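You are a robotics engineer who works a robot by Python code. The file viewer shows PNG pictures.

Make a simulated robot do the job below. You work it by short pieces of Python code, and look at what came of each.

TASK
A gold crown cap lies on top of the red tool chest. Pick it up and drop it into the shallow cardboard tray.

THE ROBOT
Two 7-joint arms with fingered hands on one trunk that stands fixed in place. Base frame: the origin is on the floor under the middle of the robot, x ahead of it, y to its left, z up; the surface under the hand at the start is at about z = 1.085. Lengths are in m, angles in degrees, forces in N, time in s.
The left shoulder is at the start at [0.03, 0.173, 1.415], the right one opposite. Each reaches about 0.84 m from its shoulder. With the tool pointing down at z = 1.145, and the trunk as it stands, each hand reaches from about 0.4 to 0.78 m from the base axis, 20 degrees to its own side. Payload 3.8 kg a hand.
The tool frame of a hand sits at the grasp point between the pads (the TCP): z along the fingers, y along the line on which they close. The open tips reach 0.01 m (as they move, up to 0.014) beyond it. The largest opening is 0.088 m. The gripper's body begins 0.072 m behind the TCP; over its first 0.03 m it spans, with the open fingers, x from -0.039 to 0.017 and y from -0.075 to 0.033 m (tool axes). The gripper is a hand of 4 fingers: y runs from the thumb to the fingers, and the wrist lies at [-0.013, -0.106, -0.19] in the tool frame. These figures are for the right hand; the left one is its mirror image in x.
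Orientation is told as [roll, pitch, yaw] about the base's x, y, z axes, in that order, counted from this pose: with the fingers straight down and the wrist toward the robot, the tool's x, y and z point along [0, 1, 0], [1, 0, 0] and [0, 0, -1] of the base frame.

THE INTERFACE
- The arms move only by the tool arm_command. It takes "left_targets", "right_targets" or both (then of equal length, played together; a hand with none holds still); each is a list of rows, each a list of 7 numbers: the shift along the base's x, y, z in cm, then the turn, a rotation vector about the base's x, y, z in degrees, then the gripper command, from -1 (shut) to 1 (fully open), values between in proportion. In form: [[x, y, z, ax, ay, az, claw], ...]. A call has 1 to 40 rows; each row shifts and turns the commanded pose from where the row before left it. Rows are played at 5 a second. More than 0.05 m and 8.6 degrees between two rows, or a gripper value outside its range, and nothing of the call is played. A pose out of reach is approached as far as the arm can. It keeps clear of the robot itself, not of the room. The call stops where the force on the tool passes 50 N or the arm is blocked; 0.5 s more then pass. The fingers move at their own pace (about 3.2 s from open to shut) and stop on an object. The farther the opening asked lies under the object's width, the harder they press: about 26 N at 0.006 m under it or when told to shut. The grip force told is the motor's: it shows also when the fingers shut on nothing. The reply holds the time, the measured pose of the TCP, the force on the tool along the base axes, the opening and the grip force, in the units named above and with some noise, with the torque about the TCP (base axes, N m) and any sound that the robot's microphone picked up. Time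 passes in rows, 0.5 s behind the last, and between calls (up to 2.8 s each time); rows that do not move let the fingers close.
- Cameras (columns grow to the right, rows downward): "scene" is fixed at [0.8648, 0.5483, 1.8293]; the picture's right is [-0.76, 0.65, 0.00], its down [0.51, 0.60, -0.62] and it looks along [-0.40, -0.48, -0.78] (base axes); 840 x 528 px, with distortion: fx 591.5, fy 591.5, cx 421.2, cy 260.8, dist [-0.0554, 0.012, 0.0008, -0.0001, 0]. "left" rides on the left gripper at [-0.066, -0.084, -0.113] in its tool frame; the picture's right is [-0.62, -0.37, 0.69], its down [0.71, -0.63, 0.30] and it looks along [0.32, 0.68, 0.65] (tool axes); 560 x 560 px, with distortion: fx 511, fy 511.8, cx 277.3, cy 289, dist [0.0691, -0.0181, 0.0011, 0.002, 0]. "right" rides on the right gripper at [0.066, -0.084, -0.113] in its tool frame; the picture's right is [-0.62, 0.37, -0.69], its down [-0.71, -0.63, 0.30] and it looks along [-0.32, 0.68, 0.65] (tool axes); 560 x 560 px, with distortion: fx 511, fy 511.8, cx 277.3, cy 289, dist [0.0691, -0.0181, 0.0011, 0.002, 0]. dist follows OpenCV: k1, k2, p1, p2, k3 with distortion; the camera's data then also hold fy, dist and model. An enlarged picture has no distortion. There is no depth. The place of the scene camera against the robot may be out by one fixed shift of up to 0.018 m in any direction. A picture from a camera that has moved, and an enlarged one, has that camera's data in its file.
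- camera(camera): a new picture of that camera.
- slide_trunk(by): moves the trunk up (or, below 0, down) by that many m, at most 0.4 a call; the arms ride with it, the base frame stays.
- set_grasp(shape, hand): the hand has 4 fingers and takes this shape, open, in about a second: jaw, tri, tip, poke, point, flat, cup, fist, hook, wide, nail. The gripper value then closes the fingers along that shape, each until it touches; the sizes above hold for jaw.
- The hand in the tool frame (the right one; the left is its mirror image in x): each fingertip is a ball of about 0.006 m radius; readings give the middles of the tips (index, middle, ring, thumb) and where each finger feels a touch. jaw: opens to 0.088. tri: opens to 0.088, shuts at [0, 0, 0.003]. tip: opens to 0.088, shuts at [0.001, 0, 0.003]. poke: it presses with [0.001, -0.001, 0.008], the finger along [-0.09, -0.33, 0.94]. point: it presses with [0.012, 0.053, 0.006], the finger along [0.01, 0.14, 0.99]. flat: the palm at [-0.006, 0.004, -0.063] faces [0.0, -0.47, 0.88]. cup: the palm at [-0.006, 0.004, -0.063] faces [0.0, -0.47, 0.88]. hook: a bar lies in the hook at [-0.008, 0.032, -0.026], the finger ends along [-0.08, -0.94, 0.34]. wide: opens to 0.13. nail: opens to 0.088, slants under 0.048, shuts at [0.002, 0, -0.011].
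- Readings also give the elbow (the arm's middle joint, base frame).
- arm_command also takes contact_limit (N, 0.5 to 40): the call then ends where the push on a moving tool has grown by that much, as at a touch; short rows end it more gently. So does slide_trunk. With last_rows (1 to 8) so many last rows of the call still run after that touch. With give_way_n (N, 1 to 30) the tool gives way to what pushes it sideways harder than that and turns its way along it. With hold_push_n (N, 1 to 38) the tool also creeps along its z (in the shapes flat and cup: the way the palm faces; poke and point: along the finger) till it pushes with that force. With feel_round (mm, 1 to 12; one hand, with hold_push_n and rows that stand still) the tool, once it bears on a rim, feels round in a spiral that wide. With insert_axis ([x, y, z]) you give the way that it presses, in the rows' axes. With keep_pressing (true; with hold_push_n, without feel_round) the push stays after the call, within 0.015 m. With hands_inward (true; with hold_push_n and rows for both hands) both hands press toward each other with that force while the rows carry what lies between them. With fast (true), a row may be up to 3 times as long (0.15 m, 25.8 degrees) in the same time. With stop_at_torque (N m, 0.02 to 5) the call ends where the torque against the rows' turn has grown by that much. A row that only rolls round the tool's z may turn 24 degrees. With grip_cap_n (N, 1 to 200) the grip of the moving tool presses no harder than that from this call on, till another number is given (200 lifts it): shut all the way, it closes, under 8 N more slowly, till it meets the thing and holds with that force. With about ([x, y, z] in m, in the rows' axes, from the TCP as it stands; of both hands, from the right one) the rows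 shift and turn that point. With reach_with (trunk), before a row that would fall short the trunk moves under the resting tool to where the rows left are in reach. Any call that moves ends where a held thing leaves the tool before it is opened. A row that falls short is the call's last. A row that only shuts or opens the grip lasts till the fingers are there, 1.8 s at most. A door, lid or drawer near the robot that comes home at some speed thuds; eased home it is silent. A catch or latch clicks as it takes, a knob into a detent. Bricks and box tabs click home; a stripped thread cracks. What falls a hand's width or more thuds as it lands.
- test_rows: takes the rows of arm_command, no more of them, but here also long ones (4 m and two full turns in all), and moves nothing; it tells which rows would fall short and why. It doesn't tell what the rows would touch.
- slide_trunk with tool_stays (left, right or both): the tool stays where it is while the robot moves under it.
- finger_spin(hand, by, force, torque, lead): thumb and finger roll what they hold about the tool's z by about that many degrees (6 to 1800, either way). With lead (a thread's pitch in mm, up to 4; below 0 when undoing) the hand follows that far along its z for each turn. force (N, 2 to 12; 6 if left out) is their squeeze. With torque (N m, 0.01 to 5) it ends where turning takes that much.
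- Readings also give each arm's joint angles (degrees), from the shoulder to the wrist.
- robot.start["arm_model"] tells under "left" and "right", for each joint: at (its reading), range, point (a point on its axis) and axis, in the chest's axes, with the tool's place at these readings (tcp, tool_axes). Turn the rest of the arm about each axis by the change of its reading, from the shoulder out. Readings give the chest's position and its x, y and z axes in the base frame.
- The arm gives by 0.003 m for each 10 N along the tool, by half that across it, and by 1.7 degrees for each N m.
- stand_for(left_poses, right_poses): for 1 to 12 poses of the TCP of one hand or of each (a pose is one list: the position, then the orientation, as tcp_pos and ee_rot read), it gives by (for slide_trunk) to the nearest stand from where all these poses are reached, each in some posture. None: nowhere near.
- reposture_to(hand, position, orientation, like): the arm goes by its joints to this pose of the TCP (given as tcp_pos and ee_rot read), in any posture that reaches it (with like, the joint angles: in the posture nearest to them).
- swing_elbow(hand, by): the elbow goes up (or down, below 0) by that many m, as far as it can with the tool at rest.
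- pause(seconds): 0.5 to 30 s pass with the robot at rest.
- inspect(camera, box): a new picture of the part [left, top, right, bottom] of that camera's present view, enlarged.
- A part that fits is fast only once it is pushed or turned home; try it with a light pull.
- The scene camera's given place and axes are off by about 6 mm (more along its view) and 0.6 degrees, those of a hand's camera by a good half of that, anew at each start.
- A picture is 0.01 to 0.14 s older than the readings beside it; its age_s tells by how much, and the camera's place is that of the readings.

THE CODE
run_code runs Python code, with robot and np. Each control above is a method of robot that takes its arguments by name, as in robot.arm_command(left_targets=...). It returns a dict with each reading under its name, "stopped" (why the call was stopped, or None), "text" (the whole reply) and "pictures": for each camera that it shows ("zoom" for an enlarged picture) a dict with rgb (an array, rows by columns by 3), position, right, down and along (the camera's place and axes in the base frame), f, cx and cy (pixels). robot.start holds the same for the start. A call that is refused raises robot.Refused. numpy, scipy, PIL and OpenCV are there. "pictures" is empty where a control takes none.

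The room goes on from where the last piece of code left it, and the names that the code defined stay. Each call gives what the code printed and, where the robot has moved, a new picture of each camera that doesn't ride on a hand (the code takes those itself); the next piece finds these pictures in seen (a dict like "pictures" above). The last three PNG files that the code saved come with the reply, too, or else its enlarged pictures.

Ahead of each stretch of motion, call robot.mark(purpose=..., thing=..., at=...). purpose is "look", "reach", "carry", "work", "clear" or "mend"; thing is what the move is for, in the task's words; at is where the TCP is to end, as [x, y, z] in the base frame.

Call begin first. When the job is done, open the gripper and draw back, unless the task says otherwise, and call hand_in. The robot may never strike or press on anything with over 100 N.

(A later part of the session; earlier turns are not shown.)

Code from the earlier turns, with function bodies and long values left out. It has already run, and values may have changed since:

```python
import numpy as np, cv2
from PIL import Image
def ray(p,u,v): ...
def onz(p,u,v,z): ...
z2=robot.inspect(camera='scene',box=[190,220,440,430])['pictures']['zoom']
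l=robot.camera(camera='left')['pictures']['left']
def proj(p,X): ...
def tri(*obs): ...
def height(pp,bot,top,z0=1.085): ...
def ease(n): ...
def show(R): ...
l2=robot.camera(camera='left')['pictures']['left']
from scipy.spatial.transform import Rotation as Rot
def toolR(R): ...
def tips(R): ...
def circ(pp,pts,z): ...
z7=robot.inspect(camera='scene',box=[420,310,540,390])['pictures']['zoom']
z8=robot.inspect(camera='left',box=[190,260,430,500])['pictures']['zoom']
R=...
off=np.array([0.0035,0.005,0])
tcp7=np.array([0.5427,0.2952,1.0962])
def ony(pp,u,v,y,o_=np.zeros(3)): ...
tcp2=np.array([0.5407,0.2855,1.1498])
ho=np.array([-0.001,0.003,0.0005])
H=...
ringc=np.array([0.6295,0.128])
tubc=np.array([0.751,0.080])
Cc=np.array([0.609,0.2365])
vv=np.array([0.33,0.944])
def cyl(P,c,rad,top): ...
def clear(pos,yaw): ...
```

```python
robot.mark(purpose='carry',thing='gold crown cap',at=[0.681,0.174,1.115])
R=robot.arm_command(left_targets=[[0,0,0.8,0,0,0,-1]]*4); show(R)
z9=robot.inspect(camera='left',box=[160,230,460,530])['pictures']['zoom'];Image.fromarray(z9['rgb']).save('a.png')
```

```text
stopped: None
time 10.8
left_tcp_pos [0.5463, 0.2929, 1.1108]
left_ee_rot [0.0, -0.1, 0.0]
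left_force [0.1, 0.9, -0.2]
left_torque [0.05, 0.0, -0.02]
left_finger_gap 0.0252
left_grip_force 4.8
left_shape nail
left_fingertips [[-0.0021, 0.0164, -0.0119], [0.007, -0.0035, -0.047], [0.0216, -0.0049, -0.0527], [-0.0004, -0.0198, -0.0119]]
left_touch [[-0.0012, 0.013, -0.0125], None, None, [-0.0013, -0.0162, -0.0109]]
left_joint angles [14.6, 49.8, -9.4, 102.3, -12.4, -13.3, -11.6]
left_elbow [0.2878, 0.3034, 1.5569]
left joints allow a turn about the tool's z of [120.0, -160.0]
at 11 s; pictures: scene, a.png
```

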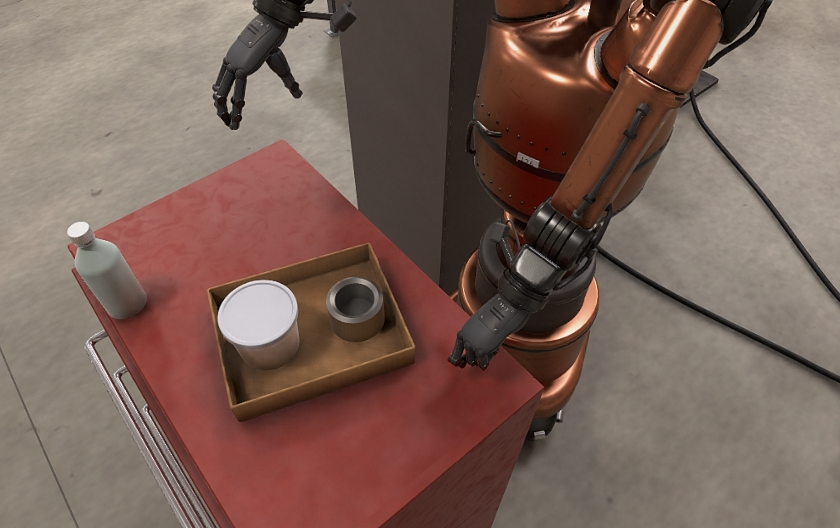

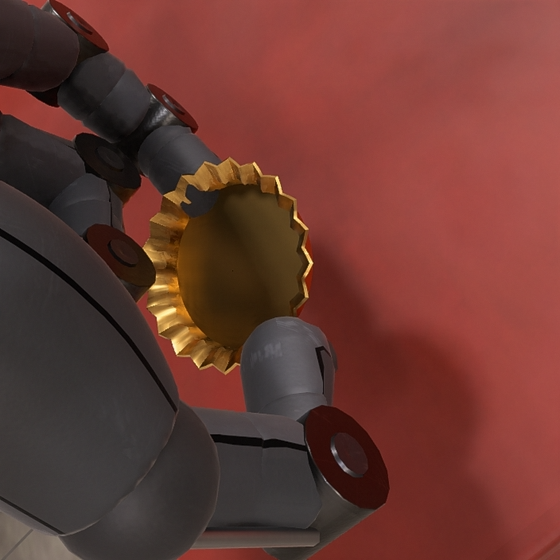

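```python
P0=np.array(R['left_tcp_pos']);P3=np.array([0.681,0.175,1.150]);P1=P0+[0,0,0.075];P2=P3+[0,0,0.04]
n=13; s=np.concatenate([[0],np.cumsum(0.5*ease(n)+0.5/n)])[:,None]
path=(1-s)**3*P0+3*(1-s)**2*s*P1+3*(1-s)*s**2*P2+s**3*P3
yaw=-30*(3*s**2-2*s**3)[:,0]
for a,b in zip(path,yaw): print(a.round(3),round(b,1),clear(a,b).round(3))
rows=[[float(x) for x in (path[i+1]-path[i])*100]+[0,0,float(yaw[i+1]-yaw[i]),-1] for i in range(n)]
tt=robot.test_rows(left_targets=rows+[[0,0,-4,0,0,0,-1]])['text'];print(tt)
if 'every row is in reach' in tt and min(clear(a,b).min() for a,b in zip(path,yaw))>0.01:
    R=robot.arm_command(left_targets=rows); show(R)
    l4=robot.camera(camera='left')['pictures']['left'];Image.fromarray(l4['rgb']).save('a.png')
    z10=robot.inspect(camera='scene',box=[190,220,440,430])['pictures']['zoom'];Image.fromarray(z10['rgb']).save('b.png')
```

```text
[0.546 0.293 1.111] -0.0 [0.117 0.2   0.006]
[0.547 0.292 1.121] -0.2 [0.117 0.198 0.01 ]
[0.55  0.289 1.132] -0.9 [0.115 0.194 0.015]
[0.558 0.283 1.144] -2.5 [0.109 0.184 0.019]
[0.569 0.273 1.156] -5.1 [0.098 0.169 0.024]
[0.585 0.259 1.165] -8.6 [0.086 0.148 0.03 ]
[0.604 0.243 1.171] -12.8 [0.07  0.124 0.035]
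[0.624 0.225 1.175] -17.2 [0.055 0.099 0.038]
[0.642 0.209 1.175] -21.4 [0.043 0.076 0.039]
[0.658 0.195 1.172] -24.9 [0.034 0.055 0.039]
[0.67  0.185 1.167] -27.5 [0.028 0.039 0.037]
[0.677 0.179 1.161] -29.1 [0.024 0.028 0.034]
[0.68  0.176 1.155] -29.8 [0.02  0.022 0.03 ]
[0.681 0.175 1.15 ] -30.0 [0.017 0.019 0.027]
every row is in reach
left fingertips at the last pose, as now bent (base frame): [[0.692, 0.165, 1.121], [0.679, 0.183, 1.157], [0.684, 0.196, 1.163], [0.66, 0.184, 1.122]]
at 11 s; pictures: scene
```

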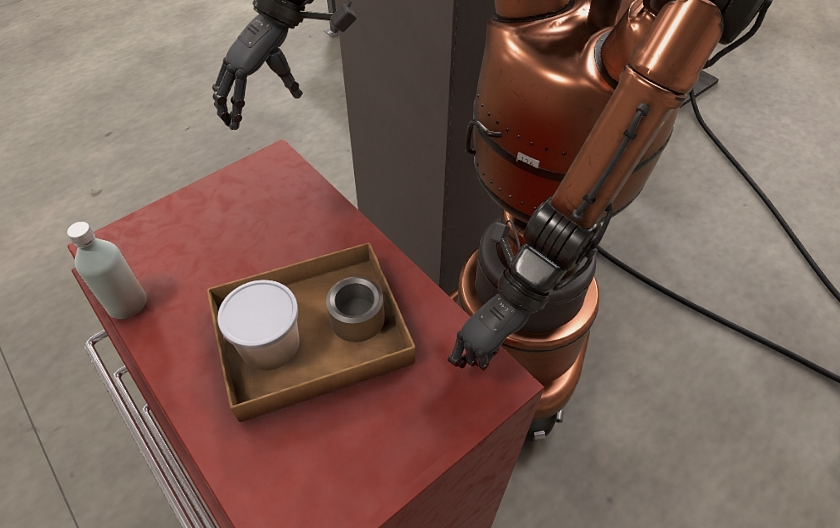

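```python
R=robot.arm_command(left_targets=rows); show(R)
l4=robot.camera(camera='left')['pictures']['left']
im=l4['rgb'].copy()
for a in np.linspace(0,2*np.pi,60):
    c=np.array([np.cos(a),np.sin(a),0])
    for X,col in ((np.r_[ringc,1.14]+.04*c,(0,255,0)),(np.r_[tubc,1.168]+.054*c,(0,255,0)),(np.array([0.679,0.175,1.088])+.016*c,(0,255,255))):
        q=proj(l4,X-ho)
        if np.abs(q-280).max()<280: cv2.circle(im,tuple(int(x) for x in q),1,col,-1)
Image.fromarray(im).save('a.png')
z10=robot.inspect(camera='scene',box=[190,220,440,430])['pictures']['zoom'];Image.fromarray(z10['rgb']).save('b.png')
```

```text
stopped: None
time 13.9
left_tcp_pos [0.6792, 0.1735, 1.1509]
left_ee_rot [0.1, 0.2, -30.0]
left_force [0.4, -0.5, 0.1]
left_torque [-0.01, -0.02, -0.01]
left_finger_gap 0.0249
left_grip_force 4.9
left_shape nail
left_fingertips [[-0.0021, 0.0164, -0.0119], [0.0081, -0.0018, -0.0483], [0.0209, -0.0049, -0.0547], [-0.0009, -0.0196, -0.0108]]
left_touch [[-0.001, 0.0129, -0.0117], None, None, [-0.0015, -0.0159, -0.0094]]
left_joint angles [17.7, 67.1, 18.7, 60.7, -22.9, 23.8, -32.0]
left_elbow [0.327, 0.2865, 1.4747]
left joints allow a turn about the tool's z of [30.0, -100.0]
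at 14 s; pictures: scene, a.png, b.png
```

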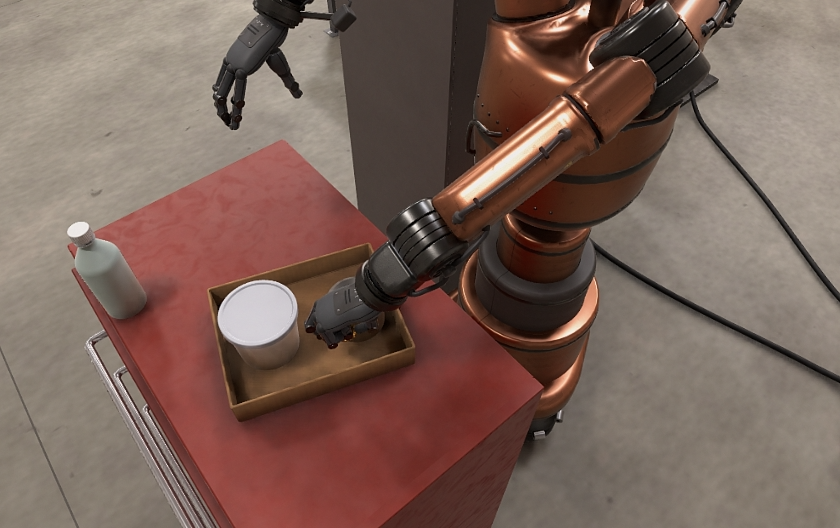

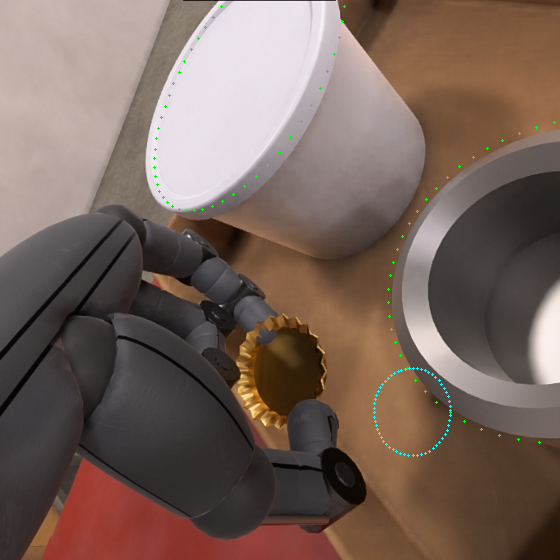

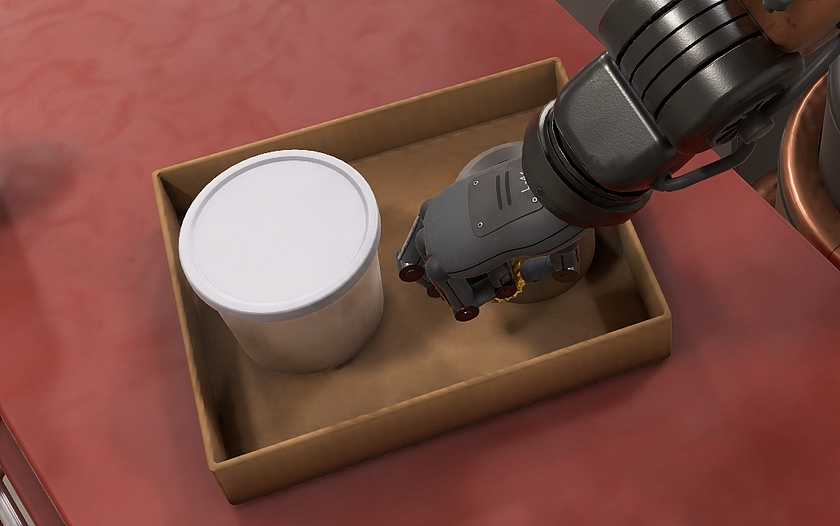

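```python
w=ease(5)
R=robot.arm_command(left_targets=[[0.1*x,-0.1*x,-3.8*x,0,0,0,-1] for x in w],contact_limit=3); show(R)
if R['stopped'] is None:
    robot.mark(purpose='clear',thing='gold crown cap',at=[float(x) for x in R['left_tcp_pos']])
    R=robot.arm_command(left_targets=[[0,0,0,0,0,0,0.0]]); print(R['text'])
l5=robot.camera(camera='left')['pictures']['left'];Image.fromarray(l5['rgb']).save('a.png')
z10=robot.inspect(camera='scene',box=[190,220,440,430])['pictures']['zoom'];Image.fromarray(z10['rgb']).save('b.png')
```

```text
stopped: None
time 15.9
left_tcp_pos [0.6784, 0.1742, 1.1115]
left_ee_rot [0.1, 0.1, -30.0]
left_force [-0.3, 0.1, -0.7]
left_torque [0.02, 0.01, -0.02]
left_finger_gap 0.0249
left_grip_force 5.0
left_shape nail
left_fingertips [[-0.0021, 0.0164, -0.0119], [0.0081, -0.0018, -0.0483], [0.0209, -0.0049, -0.0547], [-0.0009, -0.0196, -0.0108]]
left_touch [[-0.0012, 0.0142, -0.0121], None, None, [-0.0011, -0.0164, -0.0096]]
left_joint angles [18.7, 72.1, 18.9, 57.7, -23.2, 21.9, -33.9]
left_elbow [0.3324, 0.2836, 1.4451]
left joints allow a turn about the tool's z of [20.0, -100.0]
time: 17.2
left_tcp_pos: [0.6784, 0.1742, 1.1117]
left_ee_rot: [0.1, 0.2, -30.0]
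left_force: [0.9, -0.5, 0.3]
left_mean force: [0.18, -0.14, 0.09]
left_torque: [0.01, 0.01, 0.0]
left_finger_gap: 0.044
left_grip_force: 0.0
left_shape: nail
left_fingertips: [[0.0001, 0.0281, -0.0117], [0.008, -0.0029, -0.0398], [0.021, -0.0055, -0.0463], [-0.0014, -0.0283, -0.0105]]
left_joint angles: [18.7, 72.1, 18.9, 57.7, -23.2, 21.9, -33.9]
left_elbow: [0.3324, 0.2836, 1.4451]
right_tcp_pos: [0.6055, -0.0836, 1.3327]
right_ee_rot: [0.0, 0.0, 0.0]
right_force: [0.7, 0.5, 0.1]
right_mean force: [-0.02, 0.03, 0.04]
right_torque: [0.0, -0.03, 0.01]
right_finger_gap: 0.0878
right_grip_force: 0.0
right_shape: jaw
right_fingertips: [[0.0052, 0.0492, 0.0025], [-0.0094, 0.05, 0.0038], [-0.0235, 0.0502, 0.0001], [0.0002, -0.0503, 0.0013]]
right_joint angles: [-41.3, 45.5, -42.9, 90.3, 9.1, 19.4, 2.7]
right_elbow: [0.2317, -0.1066, 1.6633]
left joints allow a turn about the tool's z of: [20.0, -100.0]
trunk travel left (down, up): [-0.422, 0.168]
chest position: [0.0012, -0.0005, 1.4147]
chest axes: [[1.0, 0.0, -0.0004], [0.0, 1.0, -0.0001], [0.0004, 0.0001, 1.0]]
at 17 s; pictures: scene, a.png, b.png
```

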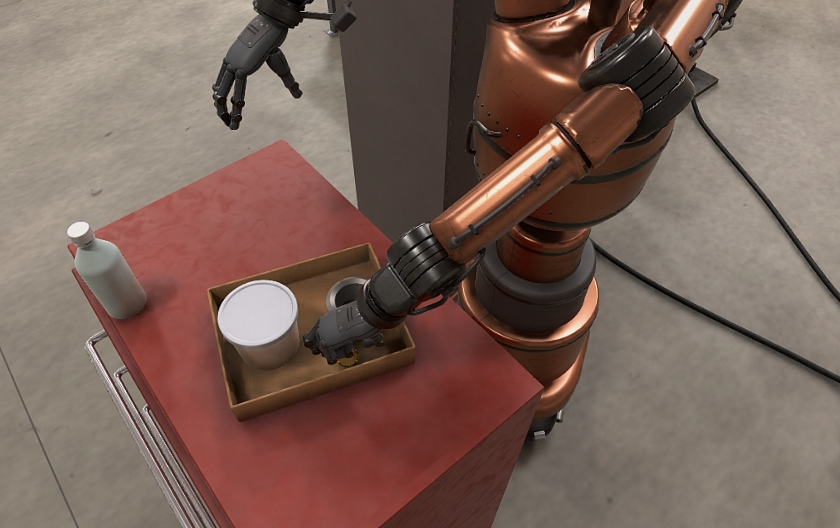

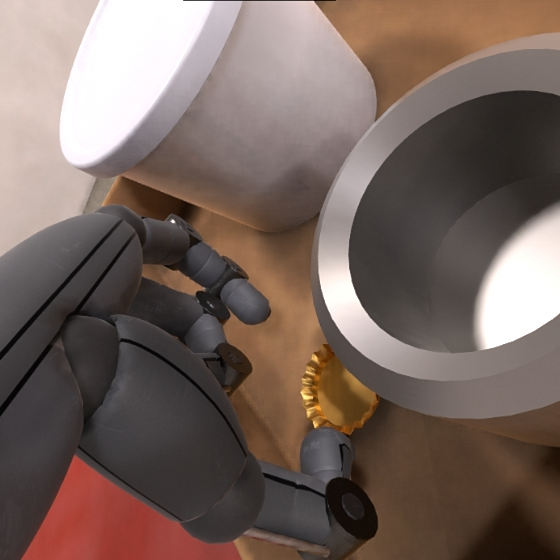

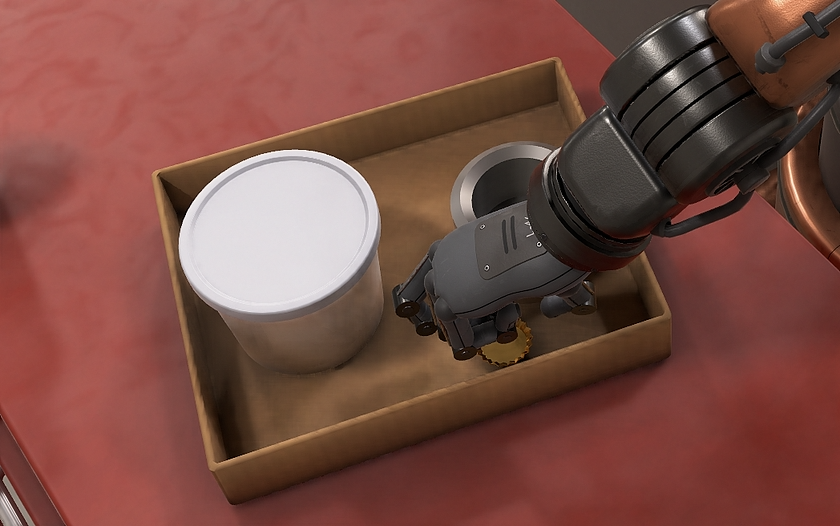

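```python
P0=np.array(R['left_tcp_pos']);P3=np.array([0.585,0.255,1.29]);P1=P0+[0,0,0.10];P2=P0+[-0.01,0.01,0.14]
robot.mark(purpose='clear',thing='shallow cardboard tray',at=[float(x) for x in P3])
n=11; s=np.concatenate([[0],np.cumsum(0.6*ease(n)+0.4/n)])[:,None]
path=(1-s)**3*P0+3*(1-s)**2*s*P1+3*(1-s)*s**2*P2+s**3*P3
g=np.clip((path[:,2]-1.185)/(1.285-1.185),0,1)
rows=[[float(x) for x in (path[i+1]-path[i])*100]+[0,0,0,float(g[i+1])] for i in range(n)]
R=robot.arm_command(left_targets=rows); show(R)
z11=robot.inspect(camera='scene',box=[190,220,440,430])['pictures']['zoom'];Image.fromarray(z11['rgb']).save('b.png')
```

```text
stopped: None
time 20.5
left_tcp_pos [0.5862, 0.2537, 1.2912]
left_ee_rot [0.1, 0.2, -30.0]
left_force [0.6, 0.6, 1.0]
left_torque [0.02, 0.02, 0.01]
left_finger_gap 0.0775
left_grip_force 0.1
left_shape nail
left_fingertips [[0.0, 0.0493, 0.0021], [0.008, -0.0029, -0.0398], [0.0212, -0.0056, -0.0466], [0.0007, -0.0501, 0.0004]]
left_joint angles [31.0, 37.6, 26.0, 87.6, -17.0, 27.6, -36.9]
left_elbow [0.2284, 0.3483, 1.6032]
left joints allow a turn about the tool's z of [70.0, -160.0]
at 21 s; pictures: scene, b.png
```

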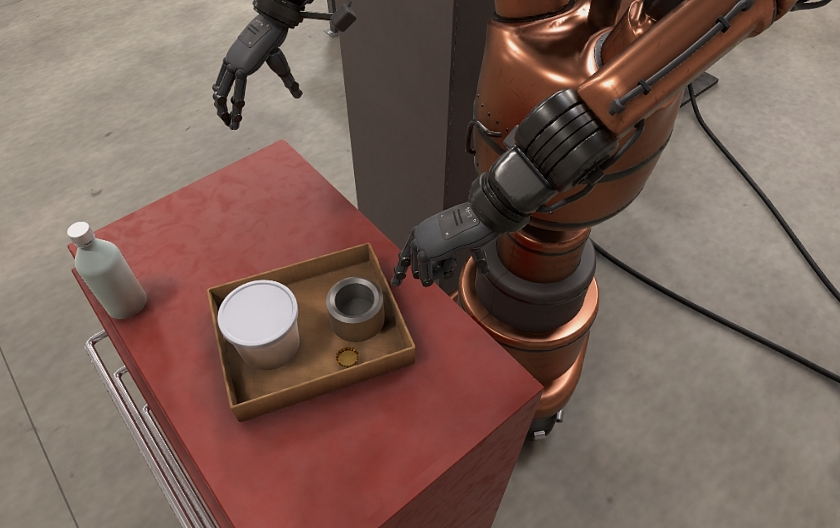

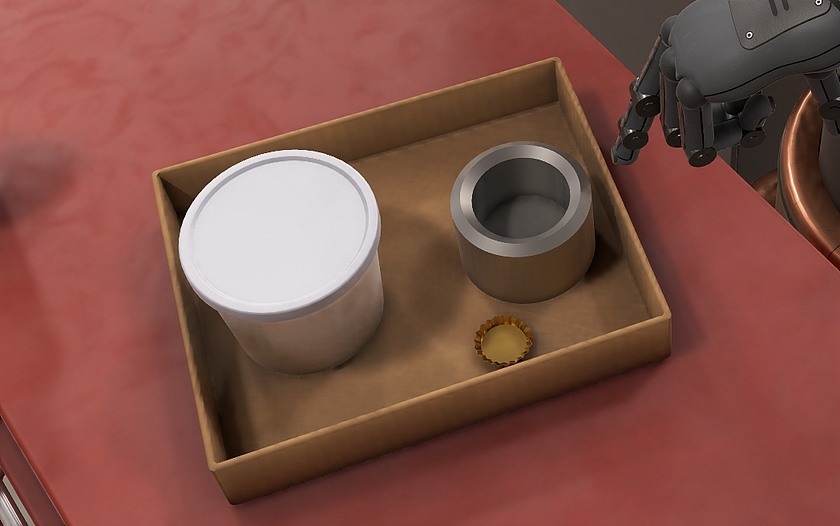

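Request:
hand_in()

```text
Handed in.
```

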